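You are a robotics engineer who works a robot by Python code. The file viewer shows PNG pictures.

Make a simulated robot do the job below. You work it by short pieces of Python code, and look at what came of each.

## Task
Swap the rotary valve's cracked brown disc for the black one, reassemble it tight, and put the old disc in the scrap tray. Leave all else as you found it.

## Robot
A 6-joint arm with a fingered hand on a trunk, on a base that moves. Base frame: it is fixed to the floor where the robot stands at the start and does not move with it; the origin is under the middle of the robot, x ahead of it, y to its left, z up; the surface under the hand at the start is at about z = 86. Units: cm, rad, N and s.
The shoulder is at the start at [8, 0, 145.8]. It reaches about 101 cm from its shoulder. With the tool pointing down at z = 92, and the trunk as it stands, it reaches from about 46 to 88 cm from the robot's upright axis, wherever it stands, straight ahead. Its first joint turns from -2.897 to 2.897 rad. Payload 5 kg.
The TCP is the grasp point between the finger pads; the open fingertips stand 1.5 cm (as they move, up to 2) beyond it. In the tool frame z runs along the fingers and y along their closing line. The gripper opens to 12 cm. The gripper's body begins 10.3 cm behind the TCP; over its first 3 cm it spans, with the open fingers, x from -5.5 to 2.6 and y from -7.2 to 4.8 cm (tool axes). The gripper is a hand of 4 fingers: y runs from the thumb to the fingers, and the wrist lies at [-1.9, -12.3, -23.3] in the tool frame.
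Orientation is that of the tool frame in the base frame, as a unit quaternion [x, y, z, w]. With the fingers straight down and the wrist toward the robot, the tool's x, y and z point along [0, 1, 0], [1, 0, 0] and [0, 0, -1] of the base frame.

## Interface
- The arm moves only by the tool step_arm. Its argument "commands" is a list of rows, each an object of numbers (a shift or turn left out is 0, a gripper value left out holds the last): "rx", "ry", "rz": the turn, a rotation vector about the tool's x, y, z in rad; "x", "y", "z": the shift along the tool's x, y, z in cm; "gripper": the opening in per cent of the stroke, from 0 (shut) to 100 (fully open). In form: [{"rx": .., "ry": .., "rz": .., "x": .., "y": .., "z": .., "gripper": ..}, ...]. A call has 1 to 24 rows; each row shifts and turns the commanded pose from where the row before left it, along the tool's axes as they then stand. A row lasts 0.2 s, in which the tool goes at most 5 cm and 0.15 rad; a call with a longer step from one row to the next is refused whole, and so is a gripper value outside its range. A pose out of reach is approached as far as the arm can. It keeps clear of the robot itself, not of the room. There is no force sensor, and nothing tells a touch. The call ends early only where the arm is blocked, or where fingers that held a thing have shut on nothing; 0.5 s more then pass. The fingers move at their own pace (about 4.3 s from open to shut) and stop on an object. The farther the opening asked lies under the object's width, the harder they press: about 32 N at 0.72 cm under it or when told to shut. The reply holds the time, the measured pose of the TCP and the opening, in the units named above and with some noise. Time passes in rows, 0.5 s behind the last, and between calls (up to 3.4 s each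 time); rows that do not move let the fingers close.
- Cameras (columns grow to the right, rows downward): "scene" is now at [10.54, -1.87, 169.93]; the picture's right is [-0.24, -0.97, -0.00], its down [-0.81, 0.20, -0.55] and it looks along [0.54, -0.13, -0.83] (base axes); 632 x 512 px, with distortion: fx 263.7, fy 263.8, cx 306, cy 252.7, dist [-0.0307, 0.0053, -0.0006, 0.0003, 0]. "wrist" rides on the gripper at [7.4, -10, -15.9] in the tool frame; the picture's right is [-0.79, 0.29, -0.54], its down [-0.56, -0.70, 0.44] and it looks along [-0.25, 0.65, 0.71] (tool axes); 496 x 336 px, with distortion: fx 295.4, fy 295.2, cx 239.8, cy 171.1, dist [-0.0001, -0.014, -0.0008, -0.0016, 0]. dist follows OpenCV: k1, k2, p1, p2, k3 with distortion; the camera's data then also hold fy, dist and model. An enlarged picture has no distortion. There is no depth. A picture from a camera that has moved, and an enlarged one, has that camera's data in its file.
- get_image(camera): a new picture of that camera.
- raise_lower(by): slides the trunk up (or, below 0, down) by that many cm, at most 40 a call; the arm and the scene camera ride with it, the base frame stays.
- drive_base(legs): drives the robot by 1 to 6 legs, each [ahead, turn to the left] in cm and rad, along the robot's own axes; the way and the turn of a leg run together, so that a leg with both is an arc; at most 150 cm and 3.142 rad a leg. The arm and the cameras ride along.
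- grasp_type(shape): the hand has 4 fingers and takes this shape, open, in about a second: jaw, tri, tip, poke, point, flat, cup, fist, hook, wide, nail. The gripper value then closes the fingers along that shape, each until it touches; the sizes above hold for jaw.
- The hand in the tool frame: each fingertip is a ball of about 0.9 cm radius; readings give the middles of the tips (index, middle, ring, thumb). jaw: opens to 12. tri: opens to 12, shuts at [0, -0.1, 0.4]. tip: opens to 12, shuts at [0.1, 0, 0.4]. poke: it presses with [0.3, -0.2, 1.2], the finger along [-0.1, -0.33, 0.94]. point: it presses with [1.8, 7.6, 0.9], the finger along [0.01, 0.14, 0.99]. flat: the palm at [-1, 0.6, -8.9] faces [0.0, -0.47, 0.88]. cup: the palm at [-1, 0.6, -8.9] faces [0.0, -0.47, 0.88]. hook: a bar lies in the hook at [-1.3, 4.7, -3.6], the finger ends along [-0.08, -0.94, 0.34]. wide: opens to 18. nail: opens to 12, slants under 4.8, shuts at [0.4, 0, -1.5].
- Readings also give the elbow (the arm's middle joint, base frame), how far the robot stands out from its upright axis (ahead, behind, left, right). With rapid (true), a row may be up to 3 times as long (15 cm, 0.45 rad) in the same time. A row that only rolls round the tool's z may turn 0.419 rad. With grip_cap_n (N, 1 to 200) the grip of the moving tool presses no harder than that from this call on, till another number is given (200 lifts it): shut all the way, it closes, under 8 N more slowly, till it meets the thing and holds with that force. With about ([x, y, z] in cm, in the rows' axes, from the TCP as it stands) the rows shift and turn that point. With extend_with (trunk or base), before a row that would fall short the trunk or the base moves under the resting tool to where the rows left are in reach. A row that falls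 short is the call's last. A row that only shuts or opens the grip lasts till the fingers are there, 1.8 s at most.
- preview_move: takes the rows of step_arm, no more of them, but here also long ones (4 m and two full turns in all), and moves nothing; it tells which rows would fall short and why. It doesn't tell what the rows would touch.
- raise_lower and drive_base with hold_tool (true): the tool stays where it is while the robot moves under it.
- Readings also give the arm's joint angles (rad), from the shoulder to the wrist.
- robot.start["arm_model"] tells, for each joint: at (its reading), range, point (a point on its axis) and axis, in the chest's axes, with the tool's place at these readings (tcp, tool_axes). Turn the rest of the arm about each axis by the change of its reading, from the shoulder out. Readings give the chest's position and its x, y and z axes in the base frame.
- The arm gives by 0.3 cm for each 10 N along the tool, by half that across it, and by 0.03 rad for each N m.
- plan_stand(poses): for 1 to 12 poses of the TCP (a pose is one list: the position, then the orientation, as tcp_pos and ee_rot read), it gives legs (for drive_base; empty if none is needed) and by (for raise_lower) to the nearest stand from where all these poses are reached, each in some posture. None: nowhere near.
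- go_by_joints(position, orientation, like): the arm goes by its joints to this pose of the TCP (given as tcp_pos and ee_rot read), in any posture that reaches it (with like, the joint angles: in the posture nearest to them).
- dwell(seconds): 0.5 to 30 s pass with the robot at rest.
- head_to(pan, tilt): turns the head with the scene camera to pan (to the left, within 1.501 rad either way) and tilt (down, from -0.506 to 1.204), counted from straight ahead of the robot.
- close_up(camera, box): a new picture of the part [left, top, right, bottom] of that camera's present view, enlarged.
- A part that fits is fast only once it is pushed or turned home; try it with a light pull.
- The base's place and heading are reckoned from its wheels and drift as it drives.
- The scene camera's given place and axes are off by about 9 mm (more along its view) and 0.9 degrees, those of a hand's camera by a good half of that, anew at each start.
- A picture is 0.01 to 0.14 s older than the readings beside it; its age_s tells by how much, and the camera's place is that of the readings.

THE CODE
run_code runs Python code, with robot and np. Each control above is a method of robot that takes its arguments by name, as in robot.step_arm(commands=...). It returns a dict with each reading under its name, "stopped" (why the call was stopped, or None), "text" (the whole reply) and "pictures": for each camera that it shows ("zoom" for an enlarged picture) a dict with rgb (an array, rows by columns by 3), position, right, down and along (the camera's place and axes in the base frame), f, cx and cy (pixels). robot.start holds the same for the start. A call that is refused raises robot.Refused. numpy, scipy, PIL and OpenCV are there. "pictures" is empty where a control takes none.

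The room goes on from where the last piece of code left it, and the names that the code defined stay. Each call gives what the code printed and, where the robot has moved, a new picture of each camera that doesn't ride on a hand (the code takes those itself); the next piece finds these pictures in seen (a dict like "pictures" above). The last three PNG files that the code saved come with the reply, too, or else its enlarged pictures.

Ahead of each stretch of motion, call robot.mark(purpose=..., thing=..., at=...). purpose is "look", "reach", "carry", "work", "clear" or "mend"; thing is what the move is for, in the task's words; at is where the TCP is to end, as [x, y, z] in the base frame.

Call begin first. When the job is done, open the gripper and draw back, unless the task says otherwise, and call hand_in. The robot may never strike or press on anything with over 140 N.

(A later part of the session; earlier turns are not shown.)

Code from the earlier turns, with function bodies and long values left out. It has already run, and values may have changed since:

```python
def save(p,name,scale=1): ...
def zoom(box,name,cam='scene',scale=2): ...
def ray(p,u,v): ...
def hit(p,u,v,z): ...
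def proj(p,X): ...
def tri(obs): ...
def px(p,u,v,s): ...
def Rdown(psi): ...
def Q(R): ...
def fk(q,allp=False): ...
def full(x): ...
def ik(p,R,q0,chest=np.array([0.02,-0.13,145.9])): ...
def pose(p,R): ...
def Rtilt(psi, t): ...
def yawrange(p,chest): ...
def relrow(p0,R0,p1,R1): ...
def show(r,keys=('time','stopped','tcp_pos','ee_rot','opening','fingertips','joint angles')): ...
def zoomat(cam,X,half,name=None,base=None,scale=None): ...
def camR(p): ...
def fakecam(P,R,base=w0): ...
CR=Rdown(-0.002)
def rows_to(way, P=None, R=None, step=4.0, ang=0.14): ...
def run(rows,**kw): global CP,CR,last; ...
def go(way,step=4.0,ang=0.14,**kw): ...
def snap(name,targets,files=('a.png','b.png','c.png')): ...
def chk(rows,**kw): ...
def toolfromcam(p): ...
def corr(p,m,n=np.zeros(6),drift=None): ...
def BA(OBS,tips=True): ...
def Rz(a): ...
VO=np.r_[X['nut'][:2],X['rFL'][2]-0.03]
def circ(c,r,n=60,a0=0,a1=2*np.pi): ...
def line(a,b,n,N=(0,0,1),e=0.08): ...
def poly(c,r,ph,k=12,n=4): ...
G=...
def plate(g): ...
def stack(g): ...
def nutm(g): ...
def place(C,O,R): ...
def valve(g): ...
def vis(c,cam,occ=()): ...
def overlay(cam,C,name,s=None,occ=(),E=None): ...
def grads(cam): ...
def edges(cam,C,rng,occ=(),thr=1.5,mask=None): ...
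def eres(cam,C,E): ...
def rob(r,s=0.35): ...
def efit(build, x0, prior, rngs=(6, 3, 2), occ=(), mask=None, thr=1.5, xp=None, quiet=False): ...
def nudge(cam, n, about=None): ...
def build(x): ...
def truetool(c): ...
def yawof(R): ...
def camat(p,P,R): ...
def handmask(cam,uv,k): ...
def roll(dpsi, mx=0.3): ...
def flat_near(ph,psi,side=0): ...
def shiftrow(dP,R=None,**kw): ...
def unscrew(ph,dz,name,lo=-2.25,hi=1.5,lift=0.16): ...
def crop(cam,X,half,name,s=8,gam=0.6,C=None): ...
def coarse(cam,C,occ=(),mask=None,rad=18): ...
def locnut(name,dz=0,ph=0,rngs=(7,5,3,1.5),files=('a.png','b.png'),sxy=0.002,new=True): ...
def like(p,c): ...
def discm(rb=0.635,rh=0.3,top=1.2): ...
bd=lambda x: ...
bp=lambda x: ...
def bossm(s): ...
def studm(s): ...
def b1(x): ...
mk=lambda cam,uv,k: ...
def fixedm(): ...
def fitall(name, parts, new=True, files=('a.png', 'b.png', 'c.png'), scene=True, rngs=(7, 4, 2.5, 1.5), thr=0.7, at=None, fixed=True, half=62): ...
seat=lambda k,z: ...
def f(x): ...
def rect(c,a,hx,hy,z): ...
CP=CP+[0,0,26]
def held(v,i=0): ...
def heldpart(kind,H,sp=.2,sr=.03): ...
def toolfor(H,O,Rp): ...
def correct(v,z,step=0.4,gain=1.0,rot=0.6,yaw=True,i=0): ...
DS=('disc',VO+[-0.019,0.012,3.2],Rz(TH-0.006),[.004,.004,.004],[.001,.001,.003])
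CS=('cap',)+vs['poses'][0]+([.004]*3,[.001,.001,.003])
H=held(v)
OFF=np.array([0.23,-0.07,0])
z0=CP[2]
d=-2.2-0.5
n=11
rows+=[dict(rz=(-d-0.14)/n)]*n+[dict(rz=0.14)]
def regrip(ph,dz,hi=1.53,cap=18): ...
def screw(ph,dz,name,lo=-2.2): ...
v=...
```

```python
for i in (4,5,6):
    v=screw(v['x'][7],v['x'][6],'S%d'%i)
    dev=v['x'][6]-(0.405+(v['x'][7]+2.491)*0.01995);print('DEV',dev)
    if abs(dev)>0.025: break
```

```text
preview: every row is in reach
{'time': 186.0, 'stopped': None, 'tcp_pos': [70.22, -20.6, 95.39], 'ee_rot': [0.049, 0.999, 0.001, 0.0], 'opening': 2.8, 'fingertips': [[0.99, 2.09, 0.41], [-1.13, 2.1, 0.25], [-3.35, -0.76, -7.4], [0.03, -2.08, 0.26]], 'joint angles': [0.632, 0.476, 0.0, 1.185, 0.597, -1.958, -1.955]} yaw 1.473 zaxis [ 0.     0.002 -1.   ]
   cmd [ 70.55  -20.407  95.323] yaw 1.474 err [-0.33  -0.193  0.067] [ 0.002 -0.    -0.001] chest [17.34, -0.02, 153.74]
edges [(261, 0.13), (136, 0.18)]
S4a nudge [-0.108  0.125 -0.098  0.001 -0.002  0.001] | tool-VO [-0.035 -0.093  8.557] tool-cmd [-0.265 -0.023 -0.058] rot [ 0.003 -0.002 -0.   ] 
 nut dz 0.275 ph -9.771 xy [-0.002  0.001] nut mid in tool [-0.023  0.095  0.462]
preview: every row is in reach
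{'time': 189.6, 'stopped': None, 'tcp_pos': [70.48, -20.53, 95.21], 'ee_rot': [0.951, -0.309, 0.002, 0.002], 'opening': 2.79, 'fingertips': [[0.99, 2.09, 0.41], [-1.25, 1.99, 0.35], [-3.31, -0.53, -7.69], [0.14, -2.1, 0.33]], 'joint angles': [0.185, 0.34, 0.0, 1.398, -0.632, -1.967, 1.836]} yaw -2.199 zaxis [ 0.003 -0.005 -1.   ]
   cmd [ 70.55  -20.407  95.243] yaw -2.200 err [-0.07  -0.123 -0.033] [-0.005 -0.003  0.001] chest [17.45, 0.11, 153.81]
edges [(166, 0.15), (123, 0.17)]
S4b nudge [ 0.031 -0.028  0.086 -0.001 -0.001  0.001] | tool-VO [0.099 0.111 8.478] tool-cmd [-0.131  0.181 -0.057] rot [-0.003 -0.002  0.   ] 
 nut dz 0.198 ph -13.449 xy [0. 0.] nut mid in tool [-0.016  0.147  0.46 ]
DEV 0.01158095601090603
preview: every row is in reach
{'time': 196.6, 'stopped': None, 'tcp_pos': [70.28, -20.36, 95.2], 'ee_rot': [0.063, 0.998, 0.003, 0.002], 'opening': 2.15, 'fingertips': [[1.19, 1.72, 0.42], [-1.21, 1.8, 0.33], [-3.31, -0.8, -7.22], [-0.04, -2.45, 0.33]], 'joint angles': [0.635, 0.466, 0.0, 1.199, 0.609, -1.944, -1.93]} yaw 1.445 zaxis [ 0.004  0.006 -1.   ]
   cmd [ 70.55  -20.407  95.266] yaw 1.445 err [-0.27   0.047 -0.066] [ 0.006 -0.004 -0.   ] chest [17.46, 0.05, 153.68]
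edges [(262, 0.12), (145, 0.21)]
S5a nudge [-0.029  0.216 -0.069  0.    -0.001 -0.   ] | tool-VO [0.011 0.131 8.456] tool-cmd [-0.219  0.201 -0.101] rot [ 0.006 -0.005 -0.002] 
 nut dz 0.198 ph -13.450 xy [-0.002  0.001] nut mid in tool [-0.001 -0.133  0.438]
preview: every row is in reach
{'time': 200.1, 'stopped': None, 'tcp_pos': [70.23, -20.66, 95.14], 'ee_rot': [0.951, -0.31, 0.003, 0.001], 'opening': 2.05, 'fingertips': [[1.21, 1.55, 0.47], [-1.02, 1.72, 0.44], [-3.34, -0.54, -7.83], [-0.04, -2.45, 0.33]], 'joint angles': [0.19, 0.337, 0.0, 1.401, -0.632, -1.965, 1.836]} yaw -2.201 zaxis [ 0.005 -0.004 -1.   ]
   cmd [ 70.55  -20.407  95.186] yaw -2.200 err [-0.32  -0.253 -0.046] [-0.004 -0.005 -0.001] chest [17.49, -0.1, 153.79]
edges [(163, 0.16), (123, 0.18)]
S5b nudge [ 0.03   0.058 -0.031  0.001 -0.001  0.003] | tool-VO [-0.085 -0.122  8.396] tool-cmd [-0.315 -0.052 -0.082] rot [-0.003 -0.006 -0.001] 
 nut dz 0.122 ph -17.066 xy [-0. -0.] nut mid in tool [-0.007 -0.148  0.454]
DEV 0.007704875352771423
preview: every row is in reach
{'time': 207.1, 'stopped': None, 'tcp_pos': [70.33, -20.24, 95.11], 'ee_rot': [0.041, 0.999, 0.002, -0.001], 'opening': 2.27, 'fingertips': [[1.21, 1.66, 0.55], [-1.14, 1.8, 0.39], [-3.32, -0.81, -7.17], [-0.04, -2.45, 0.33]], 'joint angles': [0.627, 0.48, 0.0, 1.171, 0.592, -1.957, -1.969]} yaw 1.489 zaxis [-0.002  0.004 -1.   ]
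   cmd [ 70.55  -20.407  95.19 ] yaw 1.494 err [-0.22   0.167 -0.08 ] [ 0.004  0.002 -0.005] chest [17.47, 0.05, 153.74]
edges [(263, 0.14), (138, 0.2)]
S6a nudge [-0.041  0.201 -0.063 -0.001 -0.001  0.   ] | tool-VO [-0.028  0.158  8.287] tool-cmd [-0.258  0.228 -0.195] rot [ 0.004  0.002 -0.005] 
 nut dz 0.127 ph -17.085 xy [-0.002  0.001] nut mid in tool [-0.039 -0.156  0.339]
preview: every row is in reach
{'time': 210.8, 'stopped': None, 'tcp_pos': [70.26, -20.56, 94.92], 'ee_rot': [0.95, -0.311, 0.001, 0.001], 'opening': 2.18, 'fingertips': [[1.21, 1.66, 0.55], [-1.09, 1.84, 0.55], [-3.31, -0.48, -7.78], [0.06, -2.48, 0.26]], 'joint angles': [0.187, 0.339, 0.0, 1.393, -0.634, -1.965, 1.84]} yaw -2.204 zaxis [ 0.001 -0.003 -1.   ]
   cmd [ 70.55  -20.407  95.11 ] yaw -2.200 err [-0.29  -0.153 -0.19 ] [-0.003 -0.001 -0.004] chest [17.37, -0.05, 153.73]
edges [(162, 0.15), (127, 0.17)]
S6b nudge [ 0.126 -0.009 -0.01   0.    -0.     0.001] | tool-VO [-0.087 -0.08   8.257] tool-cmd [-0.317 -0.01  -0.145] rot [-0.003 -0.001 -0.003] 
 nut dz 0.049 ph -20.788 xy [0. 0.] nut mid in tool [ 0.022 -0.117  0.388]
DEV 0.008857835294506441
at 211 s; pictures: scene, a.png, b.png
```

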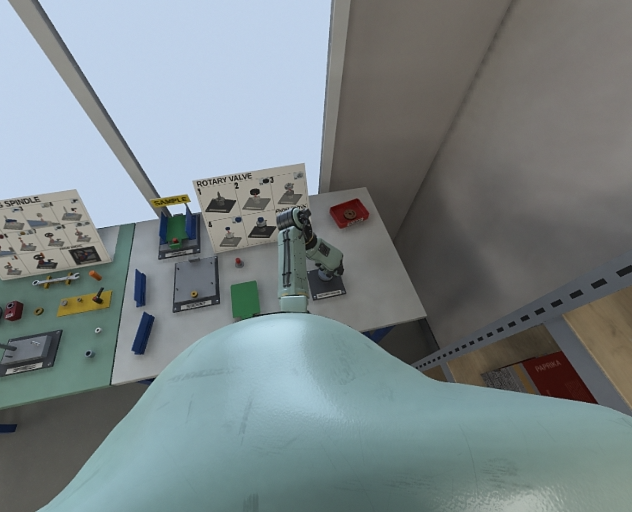

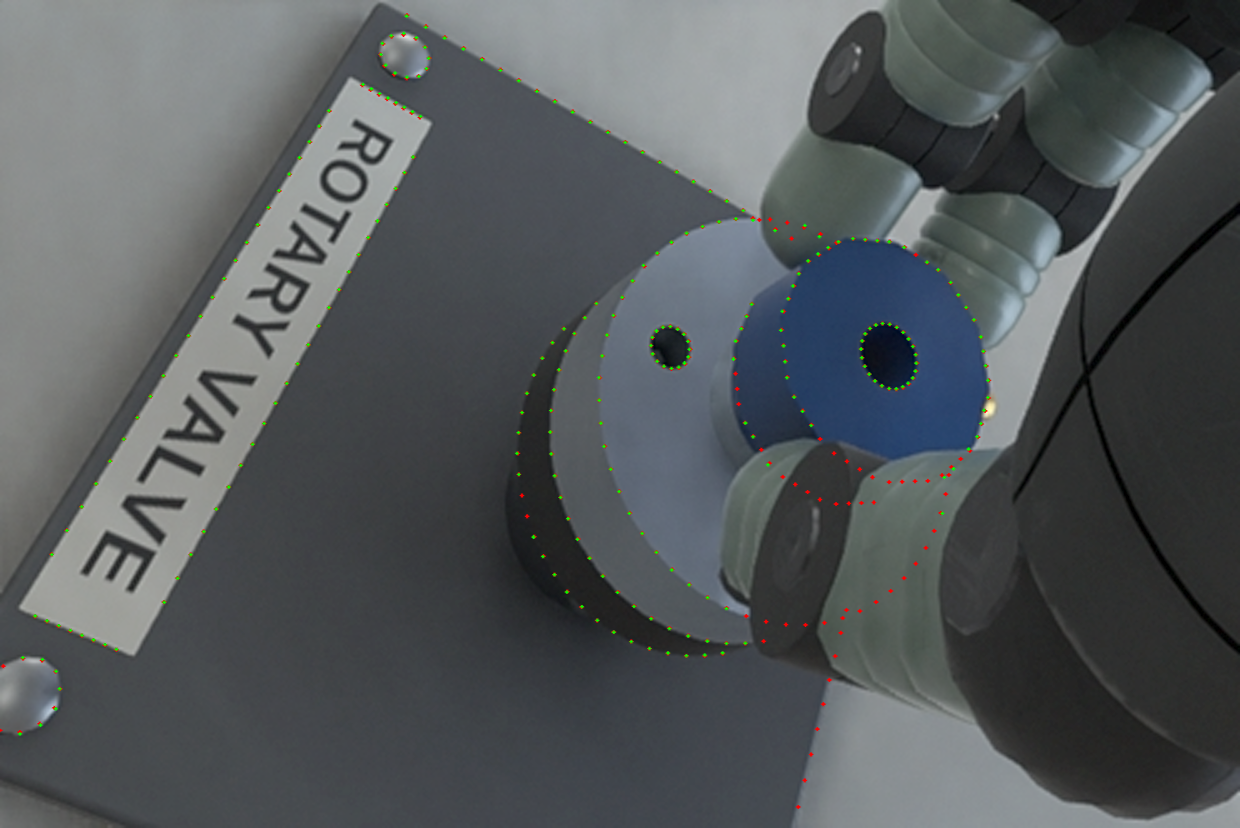

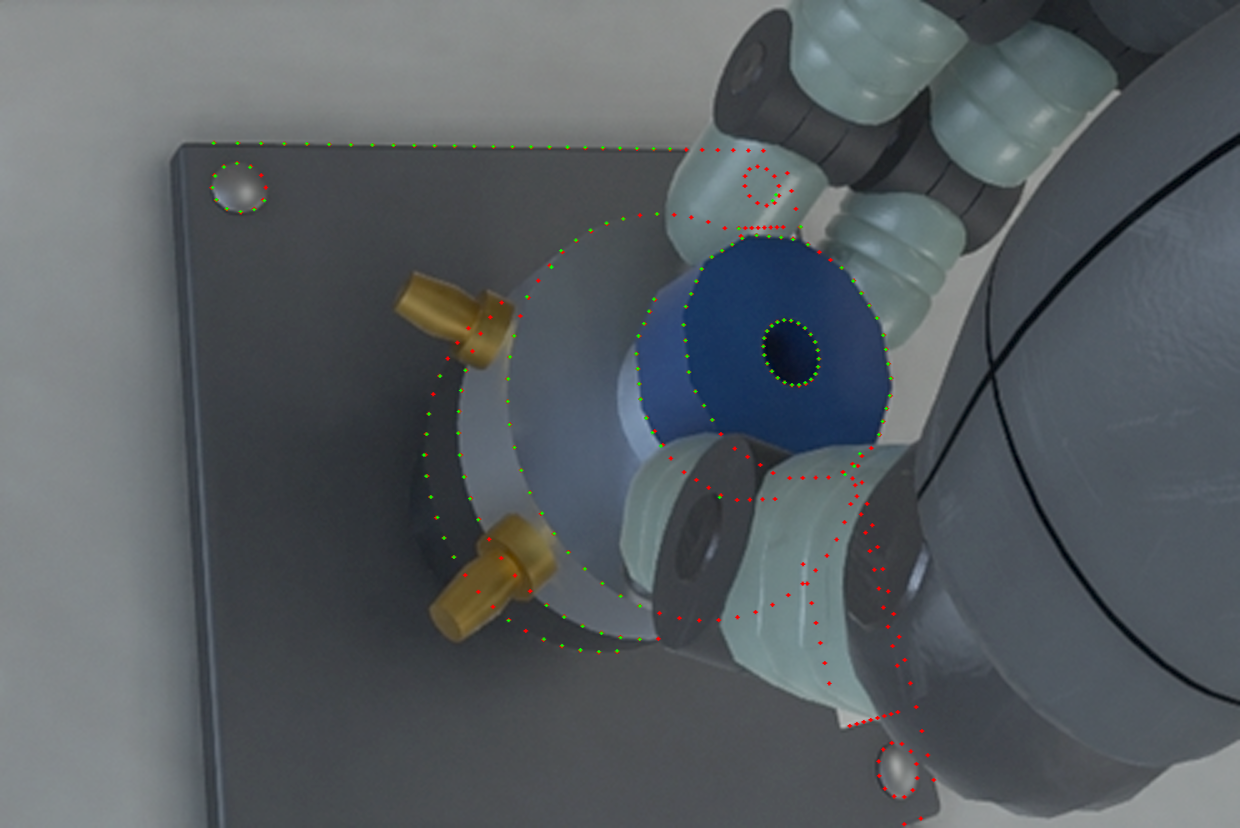

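```python
regrip(v['x'][7],v['x'][6],cap=200)
va=locnut('S7a',v['x'][6],v['x'][7],files=('a.png',))
run([dict(rz=0.14,z=0.06)]+[dict(rz=0.26)]*10+[dict(rz=0.14)])
v=locnut('S7b',0.0,va['x'][7]-2.88,files=(),);print('nut turned',v['x'][7]-va['x'][7])
def more(a,name):
    global v
    p=v['x'][7];y=yawof(v['R']);run([dict(rz=a/3)]*3)
    v=locnut(name,-0.01,p-a/2,files=('b.png','c.png'));print('hand',yawof(v['R'])-y,'nut',v['x'][7]-p);return p-v['x'][7]
if abs(v['x'][7]-va['x'][7]+2.88)<0.08: more(0.3,'S7c')
```

```text
preview: every row is in reach
{'time': 217.5, 'stopped': None, 'tcp_pos': [70.28, -20.54, 95.07], 'ee_rot': [0.069, 0.998, 0.0, 0.0], 'opening': 1.91, 'fingertips': [[1.21, 1.66, 0.55], [-1.19, 1.85, 0.38], [-3.32, -0.8, -7.16], [0.05, -2.29, 0.33]], 'joint angles': [0.634, 0.463, 0.0, 1.203, 0.602, -1.936, -1.92]} yaw 1.433 zaxis [ 0.  0. -1.]
   cmd [ 70.55  -20.407  95.117] yaw 1.437 err [-0.27  -0.133 -0.047] [-0.     0.    -0.004] chest [17.51, 0.11, 153.68]
edges [(267, 0.14), (138, 0.2)]
S7a nudge [-0.101  0.265 -0.077  0.    -0.001  0.   ] | tool-VO [0.03  0.074 8.289] tool-cmd [-0.2    0.144 -0.12 ] rot [-0.002 -0.001 -0.004] 
 nut dz 0.051 ph -20.789 xy [-0.002  0.001] nut mid in tool [ 0.022 -0.076  0.418]
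{'time': 220.5, 'stopped': None, 'tcp_pos': [70.31, -20.59, 95.1], 'ee_rot': [0.998, 0.059, 0.002, 0.003], 'opening': 1.88, 'fingertips': [[1.12, 1.82, 0.48], [-1.19, 1.85, 0.38], [-3.29, -0.46, -7.88], [-0.02, -2.26, 0.33]], 'joint angles': [0.206, 0.11, 0.0, 1.707, -0.611, -1.576, 1.169]} yaw -1.453 zaxis [ 0.004 -0.006 -1.   ]
   cmd [ 70.55  -20.407  95.057] yaw -1.443 err [-0.24  -0.183  0.043] [-0.006 -0.004 -0.01 ] chest [17.56, 0.09, 153.68]
edges [(167, 0.13), (122, 0.16)]
S7b nudge [ 0.082  0.006 -0.134  0.     0.     0.001] | tool-VO [-0.039 -0.056  8.208] tool-cmd [-0.269  0.014 -0.14 ] rot [-0.004 -0.003 -0.008] 
 nut dz -0.019 ph -23.684 xy [-0.001  0.001] nut mid in tool [ 0.043 -0.053  0.407]
nut turned -2.8955921461172665
{'time': 221.5, 'stopped': None, 'tcp_pos': [70.34, -20.56, 95.09], 'ee_rot': [0.996, -0.087, -0.002, 0.003], 'opening': 1.88, 'fingertips': [[1.18, 1.86, 0.51], [-1.19, 1.85, 0.38], [-3.29, -0.46, -7.88], [-0.02, -2.26, 0.33]], 'joint angles': [0.176, 0.199, 0.0, 1.592, -0.665, -1.747, 1.438]} yaw -1.745 zaxis [-0.005 -0.006 -1.   ]
   cmd [ 70.55  -20.407  95.057] yaw -1.743 err [-0.21  -0.153  0.033] [-0.006  0.005 -0.002] chest [17.48, -0.06, 153.79]
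edges [(176, 0.17), (124, 0.22)]
S7c nudge [-0.023 -0.059 -0.042 -0.001 -0.     0.001] | tool-VO [-0.007 -0.017  8.215] tool-cmd [-0.237  0.053 -0.133] rot [-0.005  0.001 -0.004] 
 nut dz -0.009 ph -23.958 xy [-0.003  0.003] nut mid in tool [ 0.    -0.023  0.405]
hand -0.2961580680619973 nut -0.27411729903247917
at 221 s; pictures: scene, a.png, b.png, c.png
```

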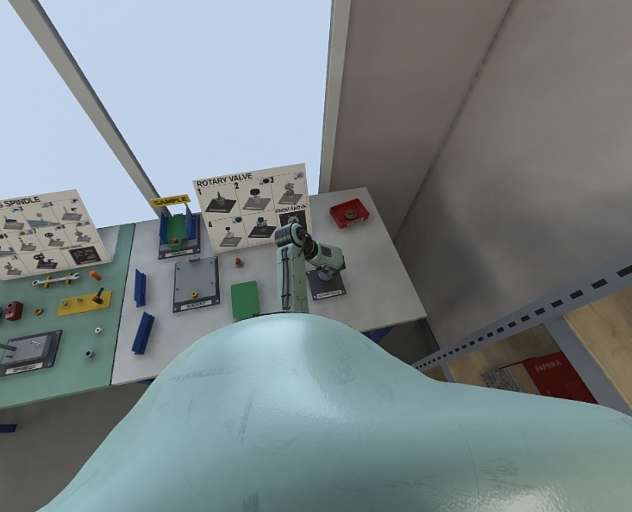

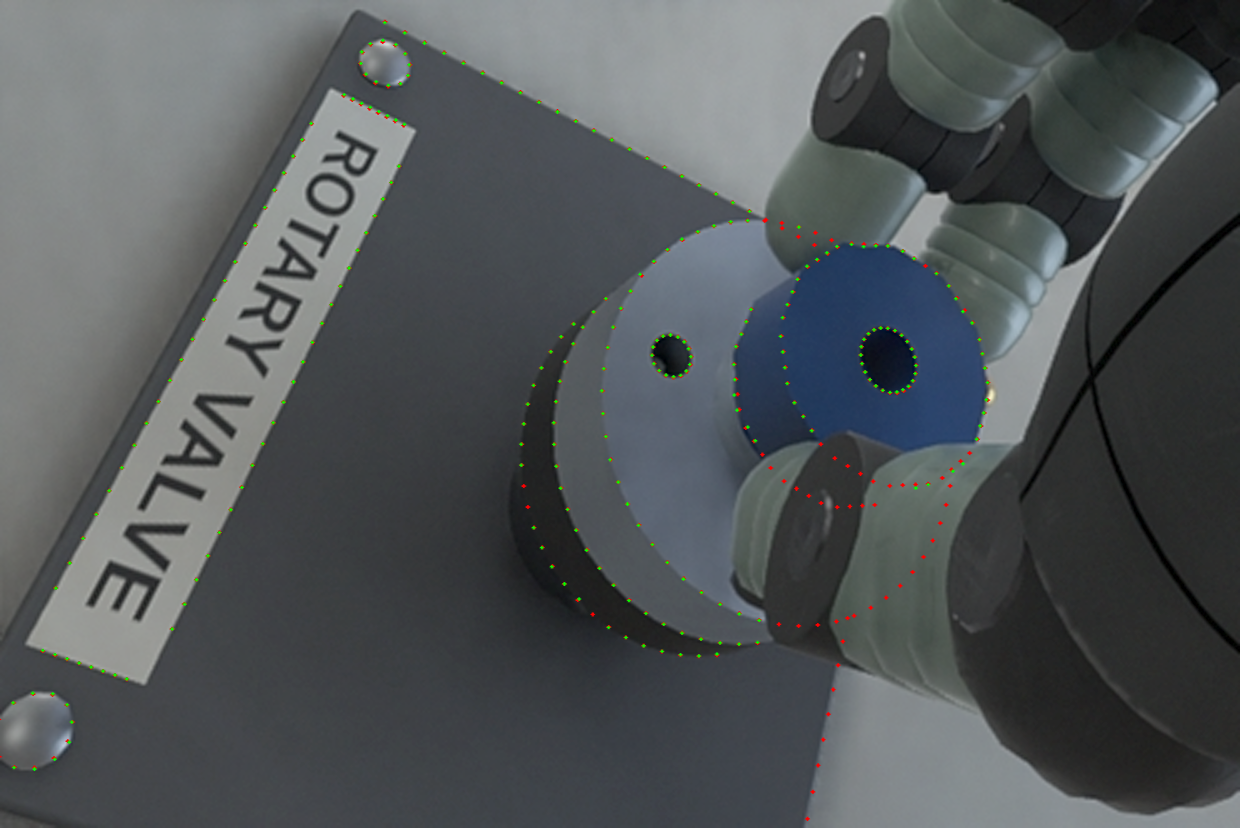

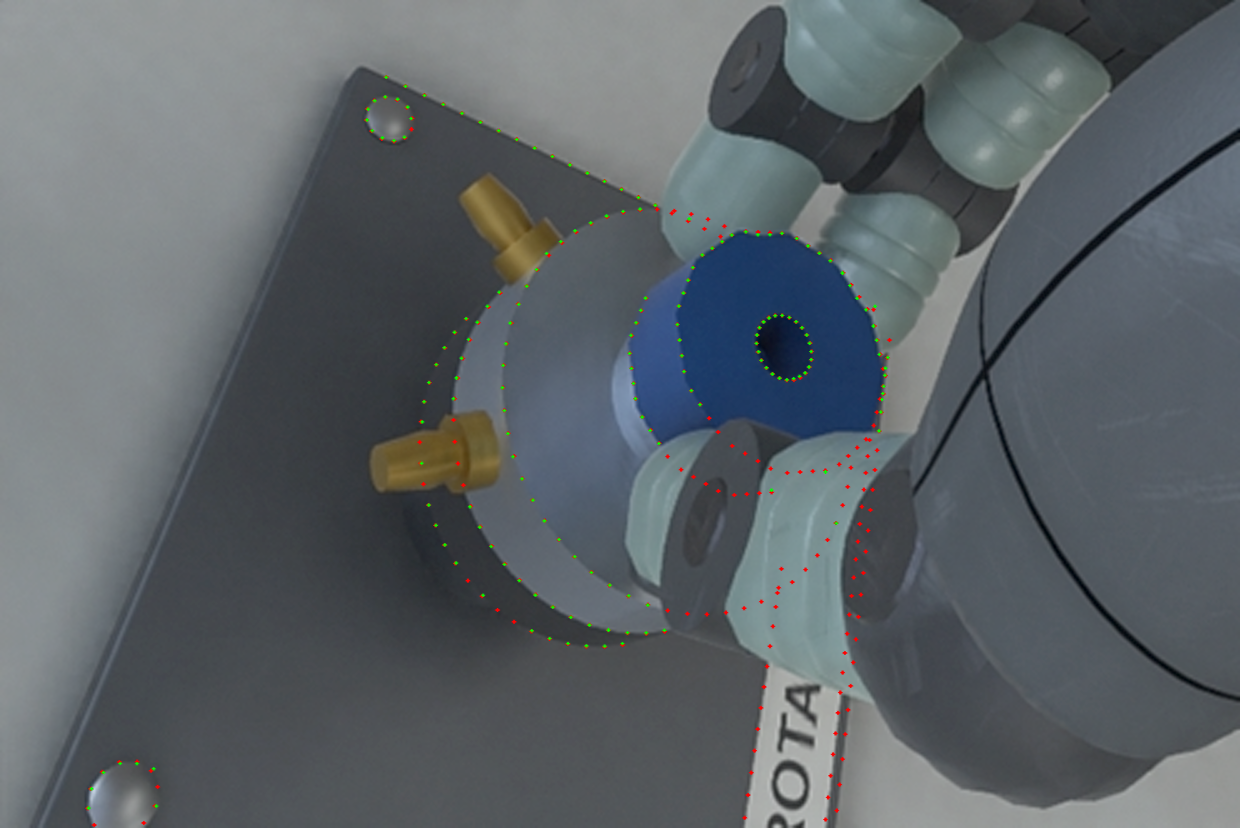

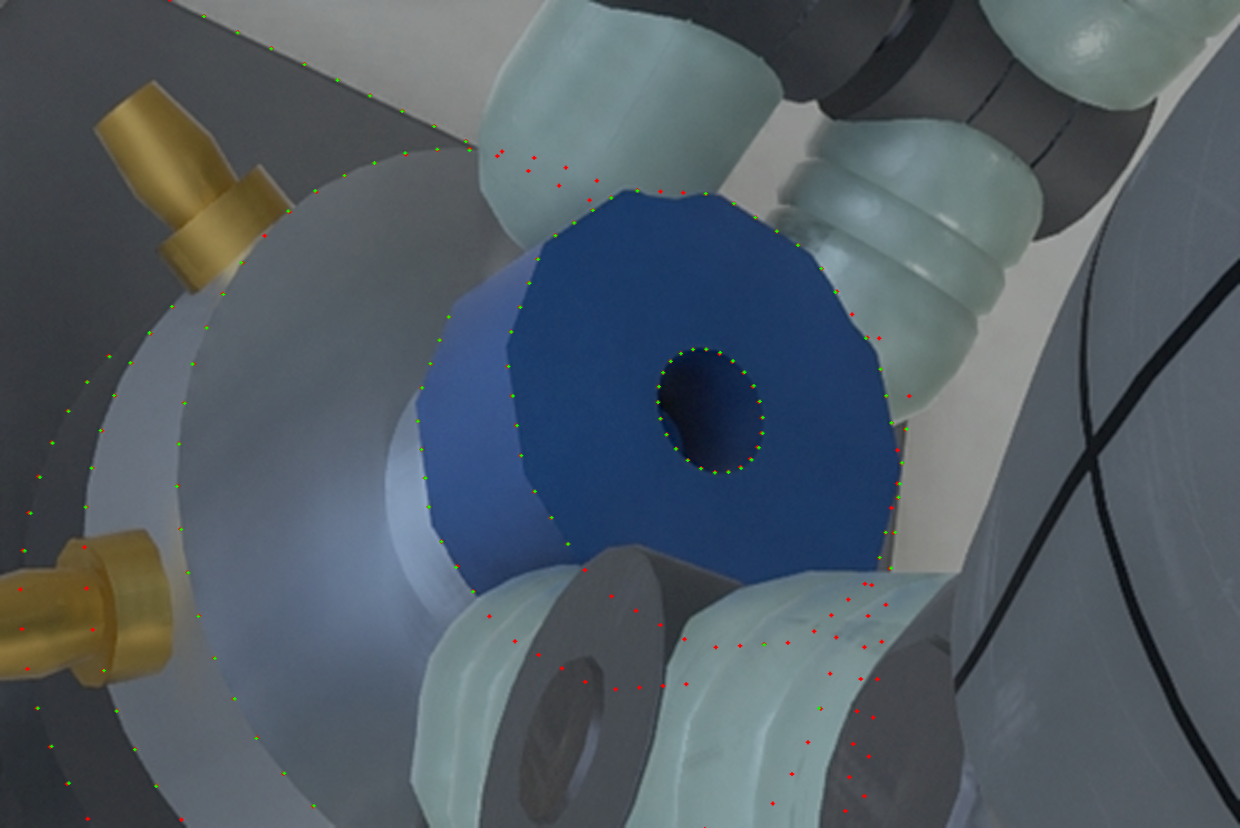

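```python
d=more(0.22,'S7d')
```

```text
{'time': 222.5, 'stopped': None, 'tcp_pos': [70.32, -20.57, 95.09], 'ee_rot': [0.98, -0.198, -0.001, 0.0], 'opening': 1.88, 'fingertips': [[1.14, 1.74, 0.57], [-1.19, 1.85, 0.38], [-3.29, -0.46, -7.88], [-0.02, -2.26, 0.33]], 'joint angles': [0.178, 0.267, 0.0, 1.497, -0.661, -1.862, 1.63]} yaw -1.970 zaxis [-0.002  0.    -1.   ]
   cmd [ 70.55  -20.407  95.057] yaw -1.963 err [-0.23  -0.163  0.033] [ 0.     0.002 -0.006] chest [17.49, -0.03, 153.79]
edges [(165, 0.14), (120, 0.12)]
S7d nudge [-0.01   0.103  0.021  0.002  0.002  0.   ] | tool-VO [-0.028 -0.019  8.224] tool-cmd [-0.258  0.051 -0.125] rot [ 0.001  0.004 -0.008] 
 nut dz -0.009 ph -24.180 xy [-0.001  0.002] nut mid in tool [ 0.018 -0.03   0.412]
hand -0.22390493078276275 nut -0.2218875160330782
at 222 s; pictures: scene, b.png, c.png
```

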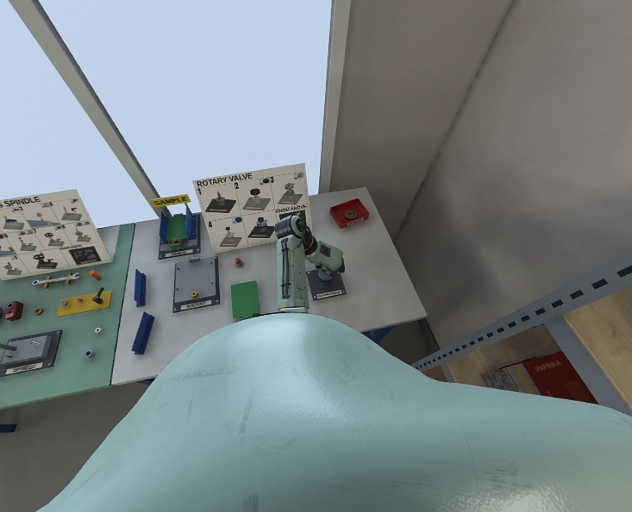

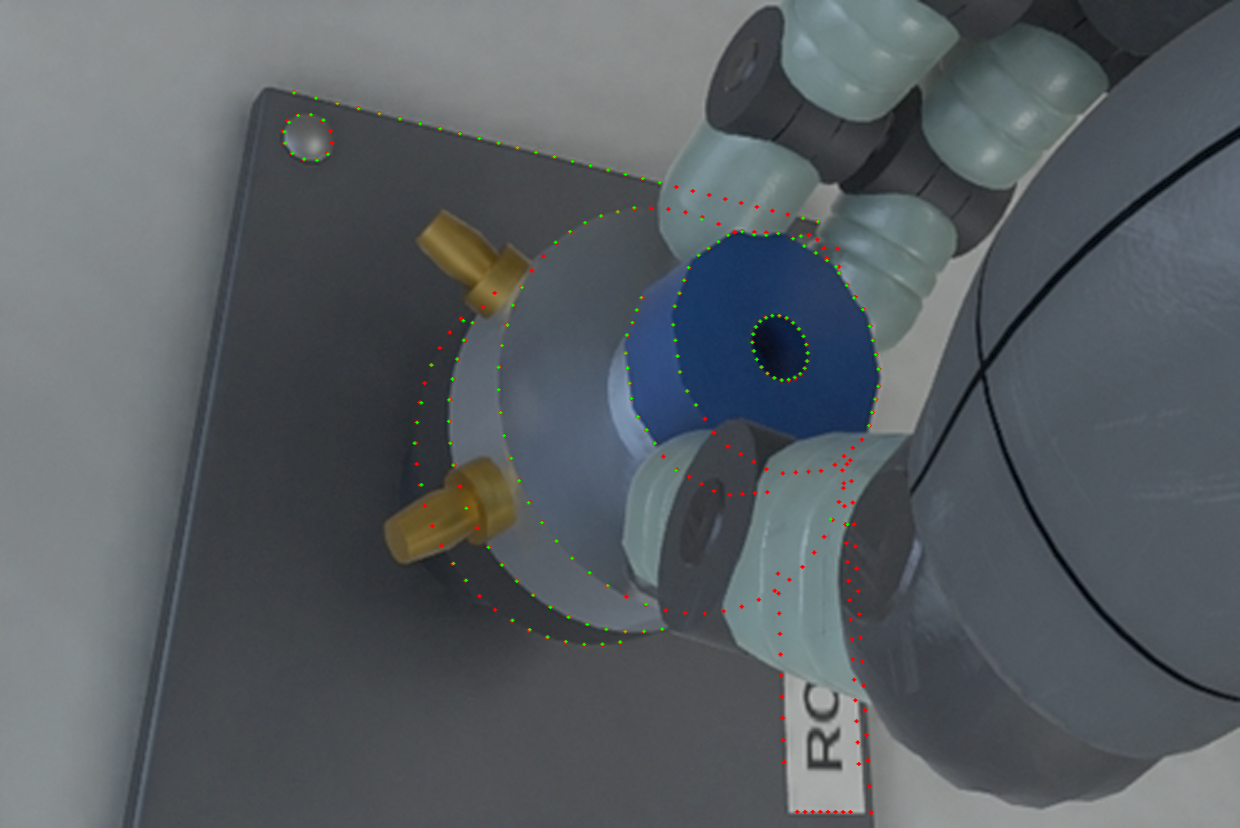

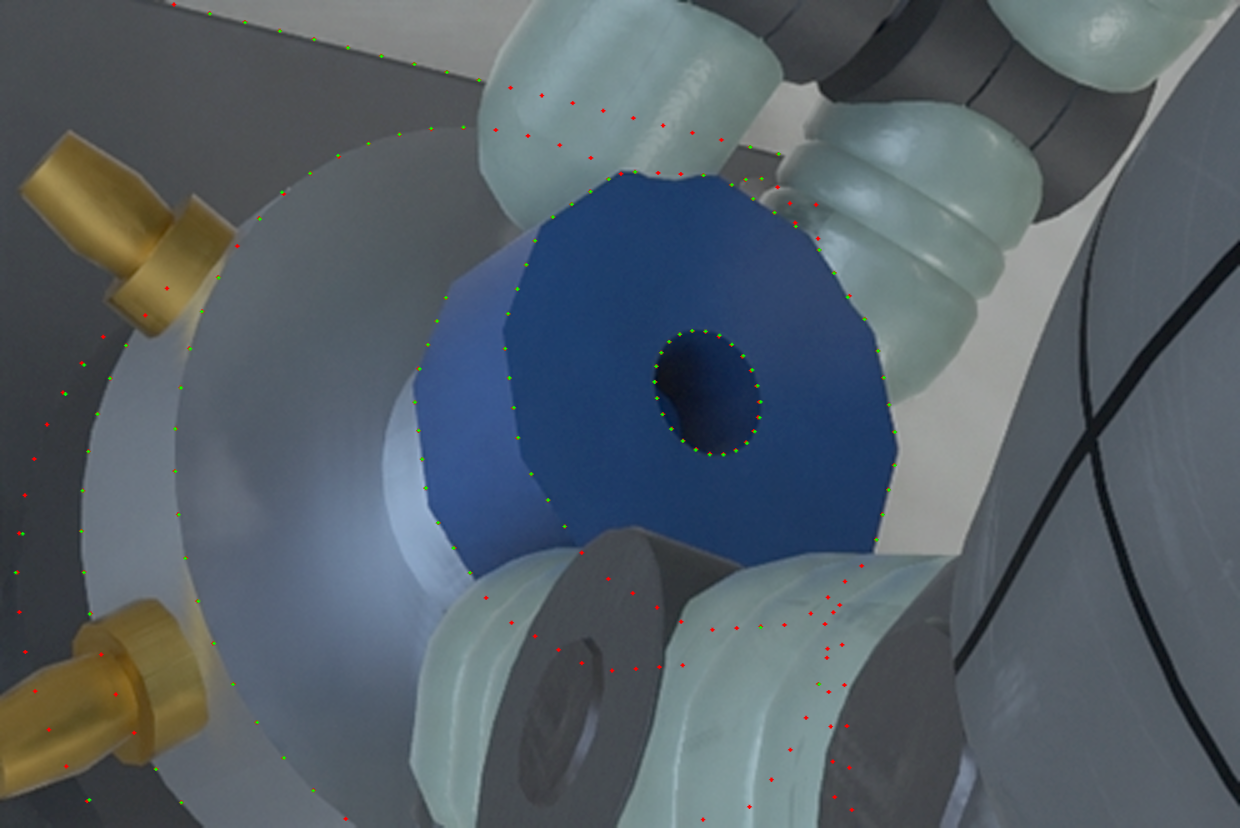

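```python
if chk([dict(rz=0.1)]*3): d=more(0.3,'S7e')
```

```text
preview: every row is in reach
{'time': 223.6, 'stopped': None, 'tcp_pos': [70.3, -20.56, 95.11], 'ee_rot': [0.94, -0.341, 0.0, 0.005], 'opening': 1.87, 'fingertips': [[1.14, 1.74, 0.57], [-0.98, 1.88, 0.45], [-3.29, -0.46, -7.88], [-0.13, -2.17, 0.33]], 'joint angles': [0.188, 0.361, 0.0, 1.358, -0.623, -1.991, 1.901]} yaw -2.267 zaxis [-0.003 -0.009 -1.   ]
   cmd [ 70.55  -20.407  95.057] yaw -2.263 err [-0.25  -0.153  0.053] [-0.009  0.003 -0.004] chest [17.45, -0.05, 153.79]
edges [(159, 0.14), (109, 0.17)]
S7e nudge [-0.059  0.083 -0.063  0.004  0.001 -0.001] | tool-VO [-0.04  -0.008  8.261] tool-cmd [-0.27   0.062 -0.088] rot [-0.005  0.003 -0.005] 
 nut dz 0.004 ph -24.457 xy [0.    0.001] nut mid in tool [ 0.025 -0.035  0.437]
hand -0.2965968888280801 nut -0.27718559054790504
at 224 s; pictures: scene, b.png, c.png
```

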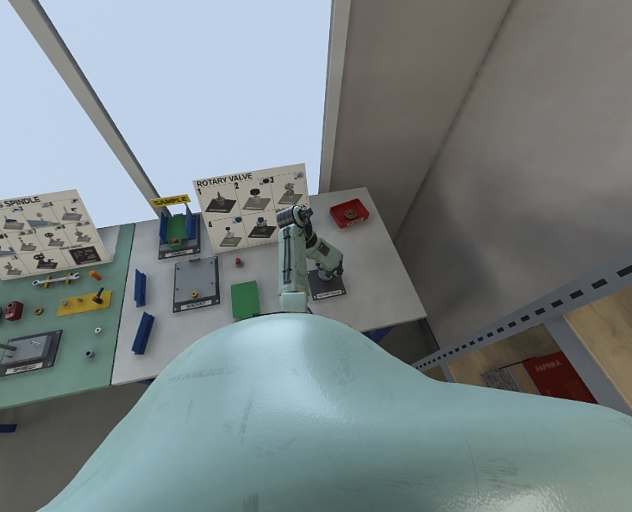

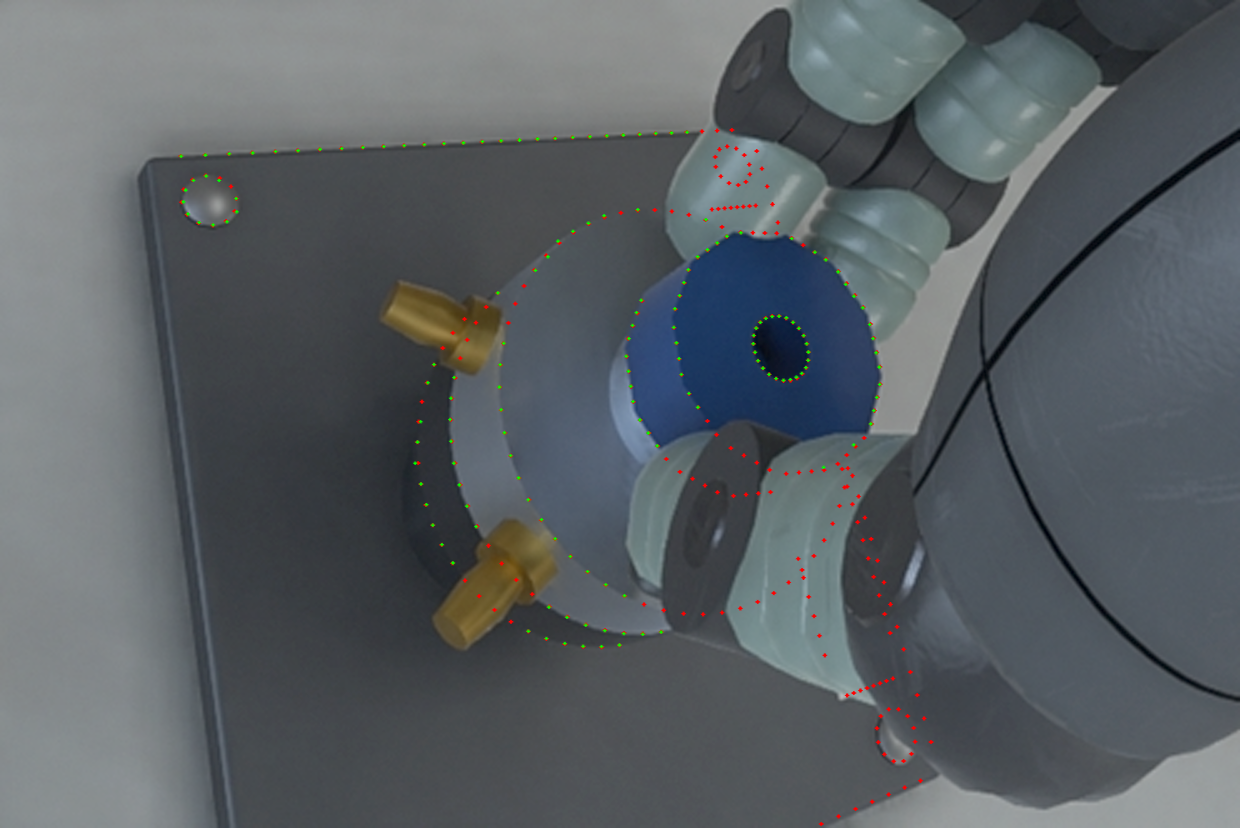

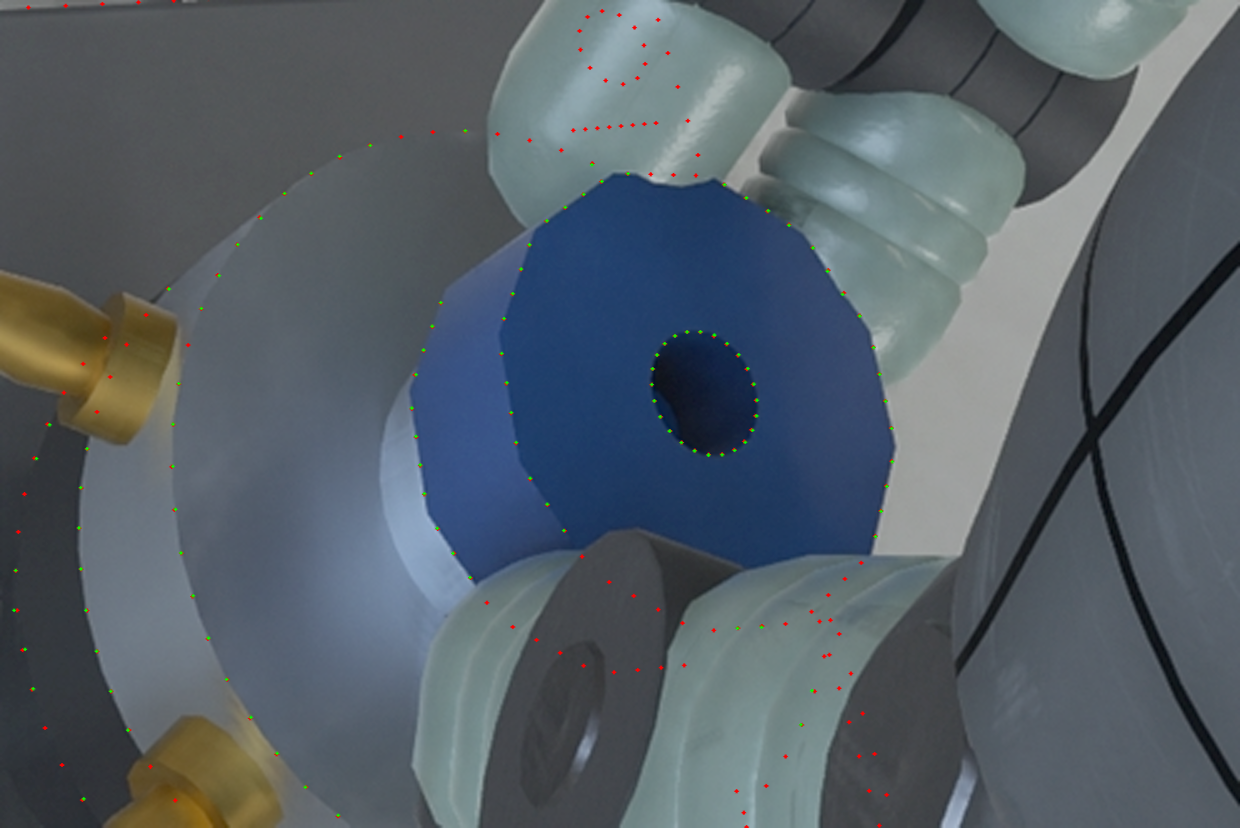

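```python
regrip(v['x'][7],-0.02,hi=-1.0,cap=200)
v=locnut('S8a',-0.01,v['x'][7],files=('a.png',))
d=more(0.24,'S8b')
```

```text
preview: every row is in reach
{'time': 227.9, 'stopped': None, 'tcp_pos': [70.18, -20.31, 95.06], 'ee_rot': [0.982, 0.19, -0.001, 0.0], 'opening': 2.76, 'fingertips': [[0.97, 2.05, 0.39], [-1.22, 1.98, 0.28], [-3.33, -0.73, -7.45], [0.04, -2.04, 0.16]], 'joint angles': [0.25, 0.049, 0.0, 1.782, -0.515, -1.435, 0.908]} yaw -1.189 zaxis [-0.002 -0.    -1.   ]
   cmd [ 70.55  -20.407  95.048] yaw -1.185 err [-0.37   0.097  0.012] [-0.     0.002 -0.003] chest [17.43, 0.06, 153.86]
edges [(186, 0.12), (123, 0.14)]
S8a nudge [ 0.008  0.116 -0.087  0.001  0.001 -0.008] | tool-VO [-0.103  0.155  8.246] tool-cmd [-0.333  0.225 -0.094] rot [-0.001  0.003 -0.01 ] 
 nut dz -0.026 ph -24.467 xy [-0.001  0.   ] nut mid in tool [0.04  0.182 0.451]
{'time': 229.0, 'stopped': None, 'tcp_pos': [70.31, -20.29, 95.05], 'ee_rot': [0.997, 0.075, 0.0, 0.0], 'opening': 2.67, 'fingertips': [[1.08, 2.15, 0.39], [-1.2, 2.12, 0.3], [-3.31, -0.6, -7.83], [-0.08, -2.03, 0.21]], 'joint angles': [0.208, 0.103, 0.0, 1.716, -0.6, -1.564, 1.143]} yaw -1.421 zaxis [ 0.  0. -1.]
   cmd [ 70.55  -20.407  95.048] yaw -1.425 err [-0.24   0.117  0.002] [-0.     0.     0.005] chest [17.45, 0.06, 153.86]
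edges [(162, 0.12), (117, 0.17)]
S8b nudge [ 0.06   0.008 -0.099 -0.001  0.004 -0.002] | tool-VO [-0.024  0.197  8.251] tool-cmd [-0.254  0.267 -0.089] rot [-0.001  0.     0.002] 
 nut dz -0.026 ph -24.632 xy [-0.001  0.001] nut mid in tool [-0.006  0.197  0.457]
hand -0.2281642659437424 nut -0.1645813947590824
at 229 s; pictures: scene, a.png, b.png, c.png
```

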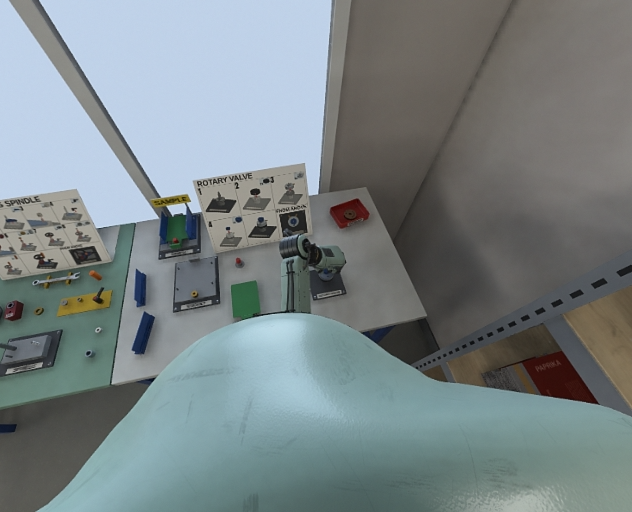

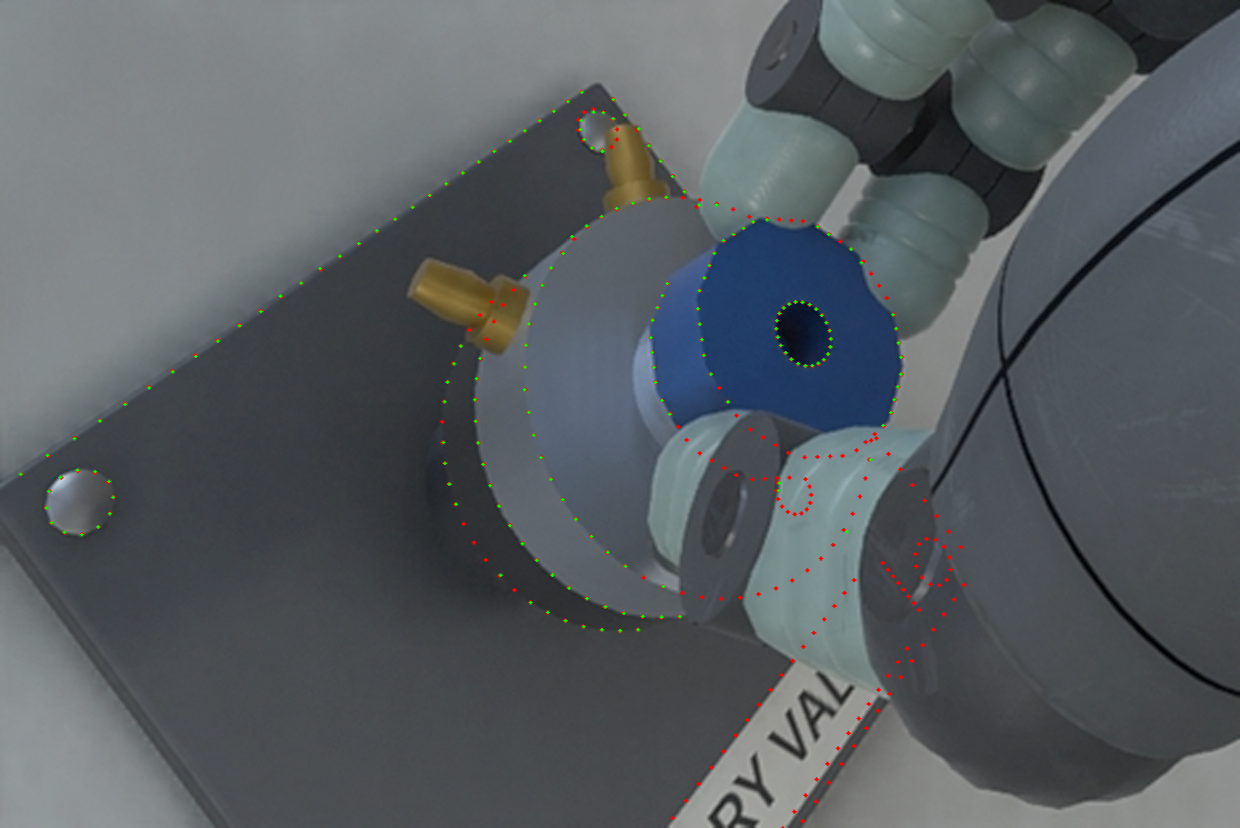

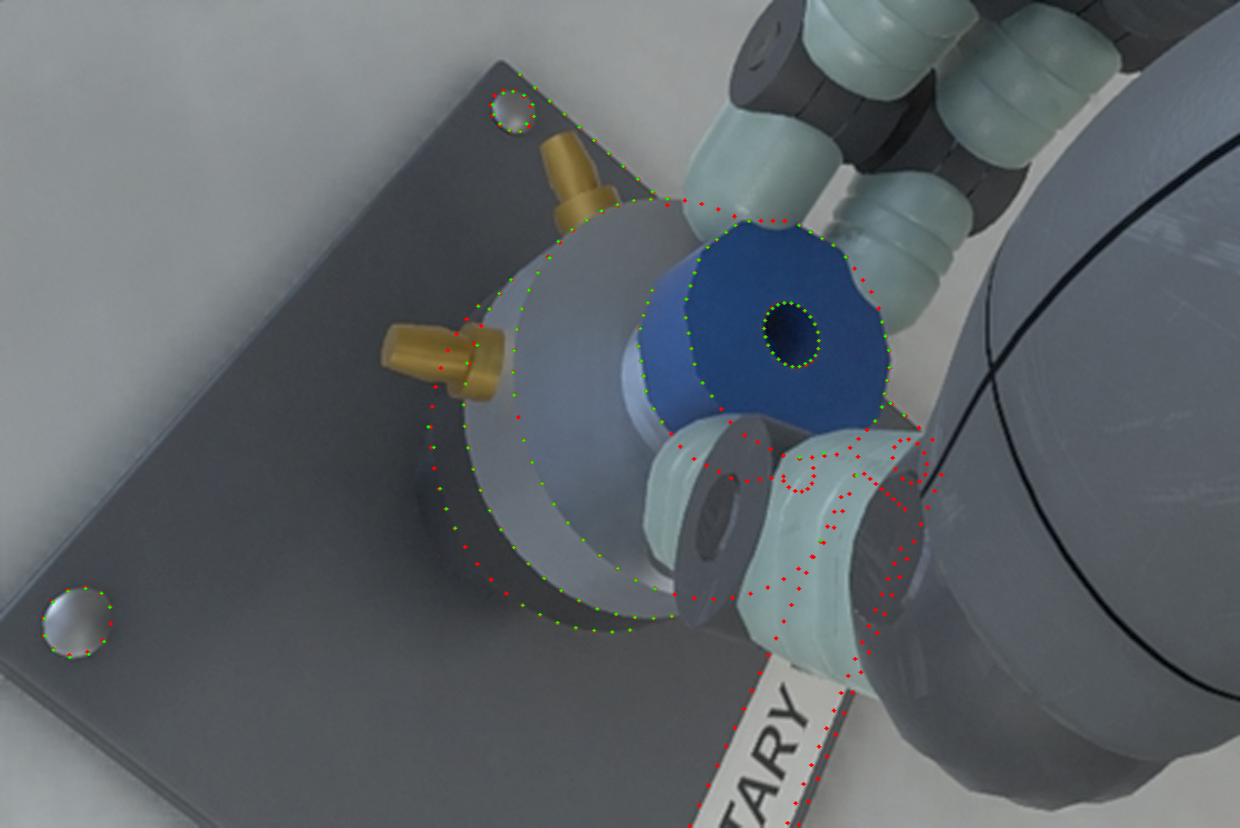

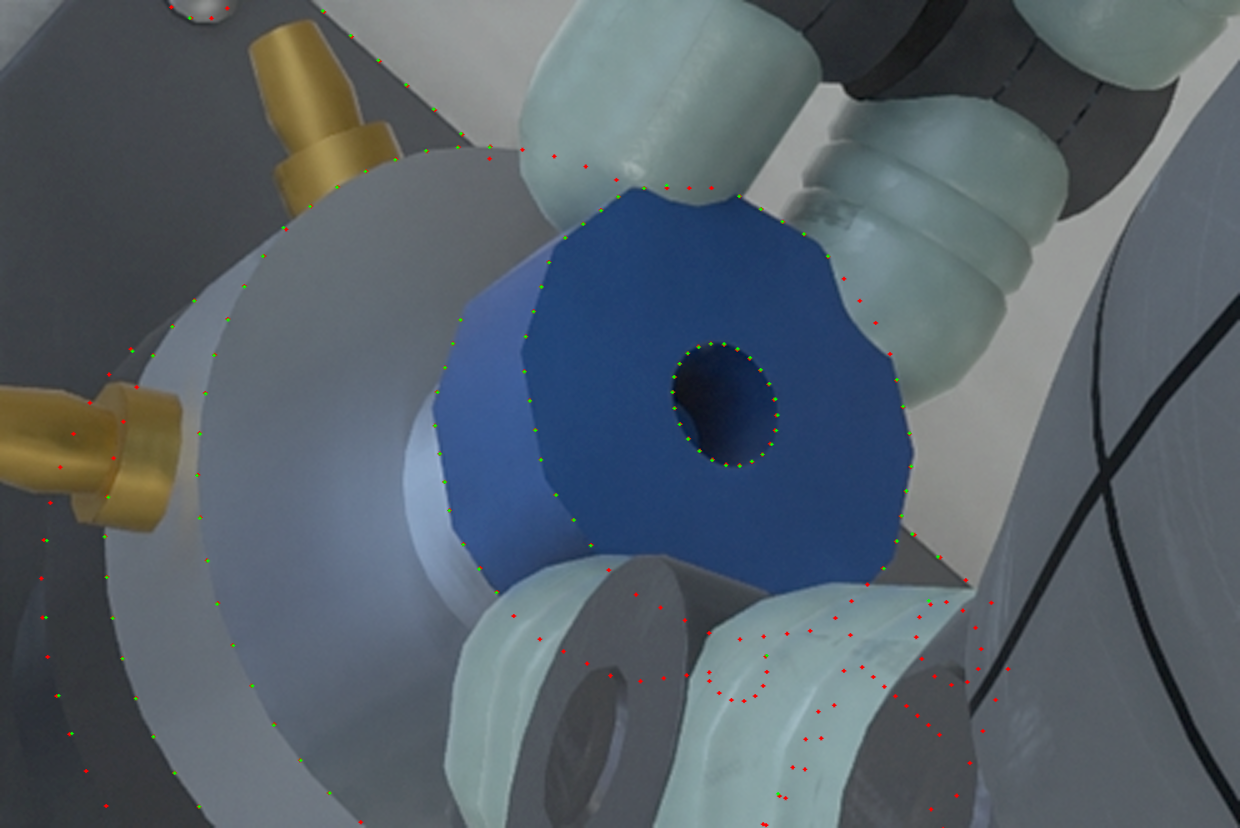

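```python
d=more(0.24,'S8c')
```

```text
{'time': 230.1, 'stopped': None, 'tcp_pos': [70.34, -20.31, 95.07], 'ee_rot': [0.999, -0.045, 0.0, 0.0], 'opening': 2.6, 'fingertips': [[1.09, 1.94, 0.51], [-1.2, 2.12, 0.3], [-3.26, -0.5, -7.82], [-0.08, -2.03, 0.21]], 'joint angles': [0.183, 0.173, 0.0, 1.628, -0.648, -1.7, 1.36]} yaw -1.661 zaxis [ 0. -0. -1.]
   cmd [ 70.55  -20.407  95.048] yaw -1.665 err [-0.21   0.097  0.022] [-0.     0.     0.004] chest [17.46, 0.1, 153.86]
edges [(177, 0.14), (126, 0.23)]
S8c nudge [-0.031  0.075 -0.063  0.001 -0.002  0.002] | tool-VO [0.007 0.18  8.258] tool-cmd [-0.223  0.25  -0.082] rot [ 0.    -0.002  0.006] 
 nut dz -0.025 ph -24.852 xy [-0.003  0.002] nut mid in tool [0.005 0.179 0.463]
hand -0.23595926371763865 nut -0.22072171083797443
at 230 s; pictures: scene, b.png, c.png
```

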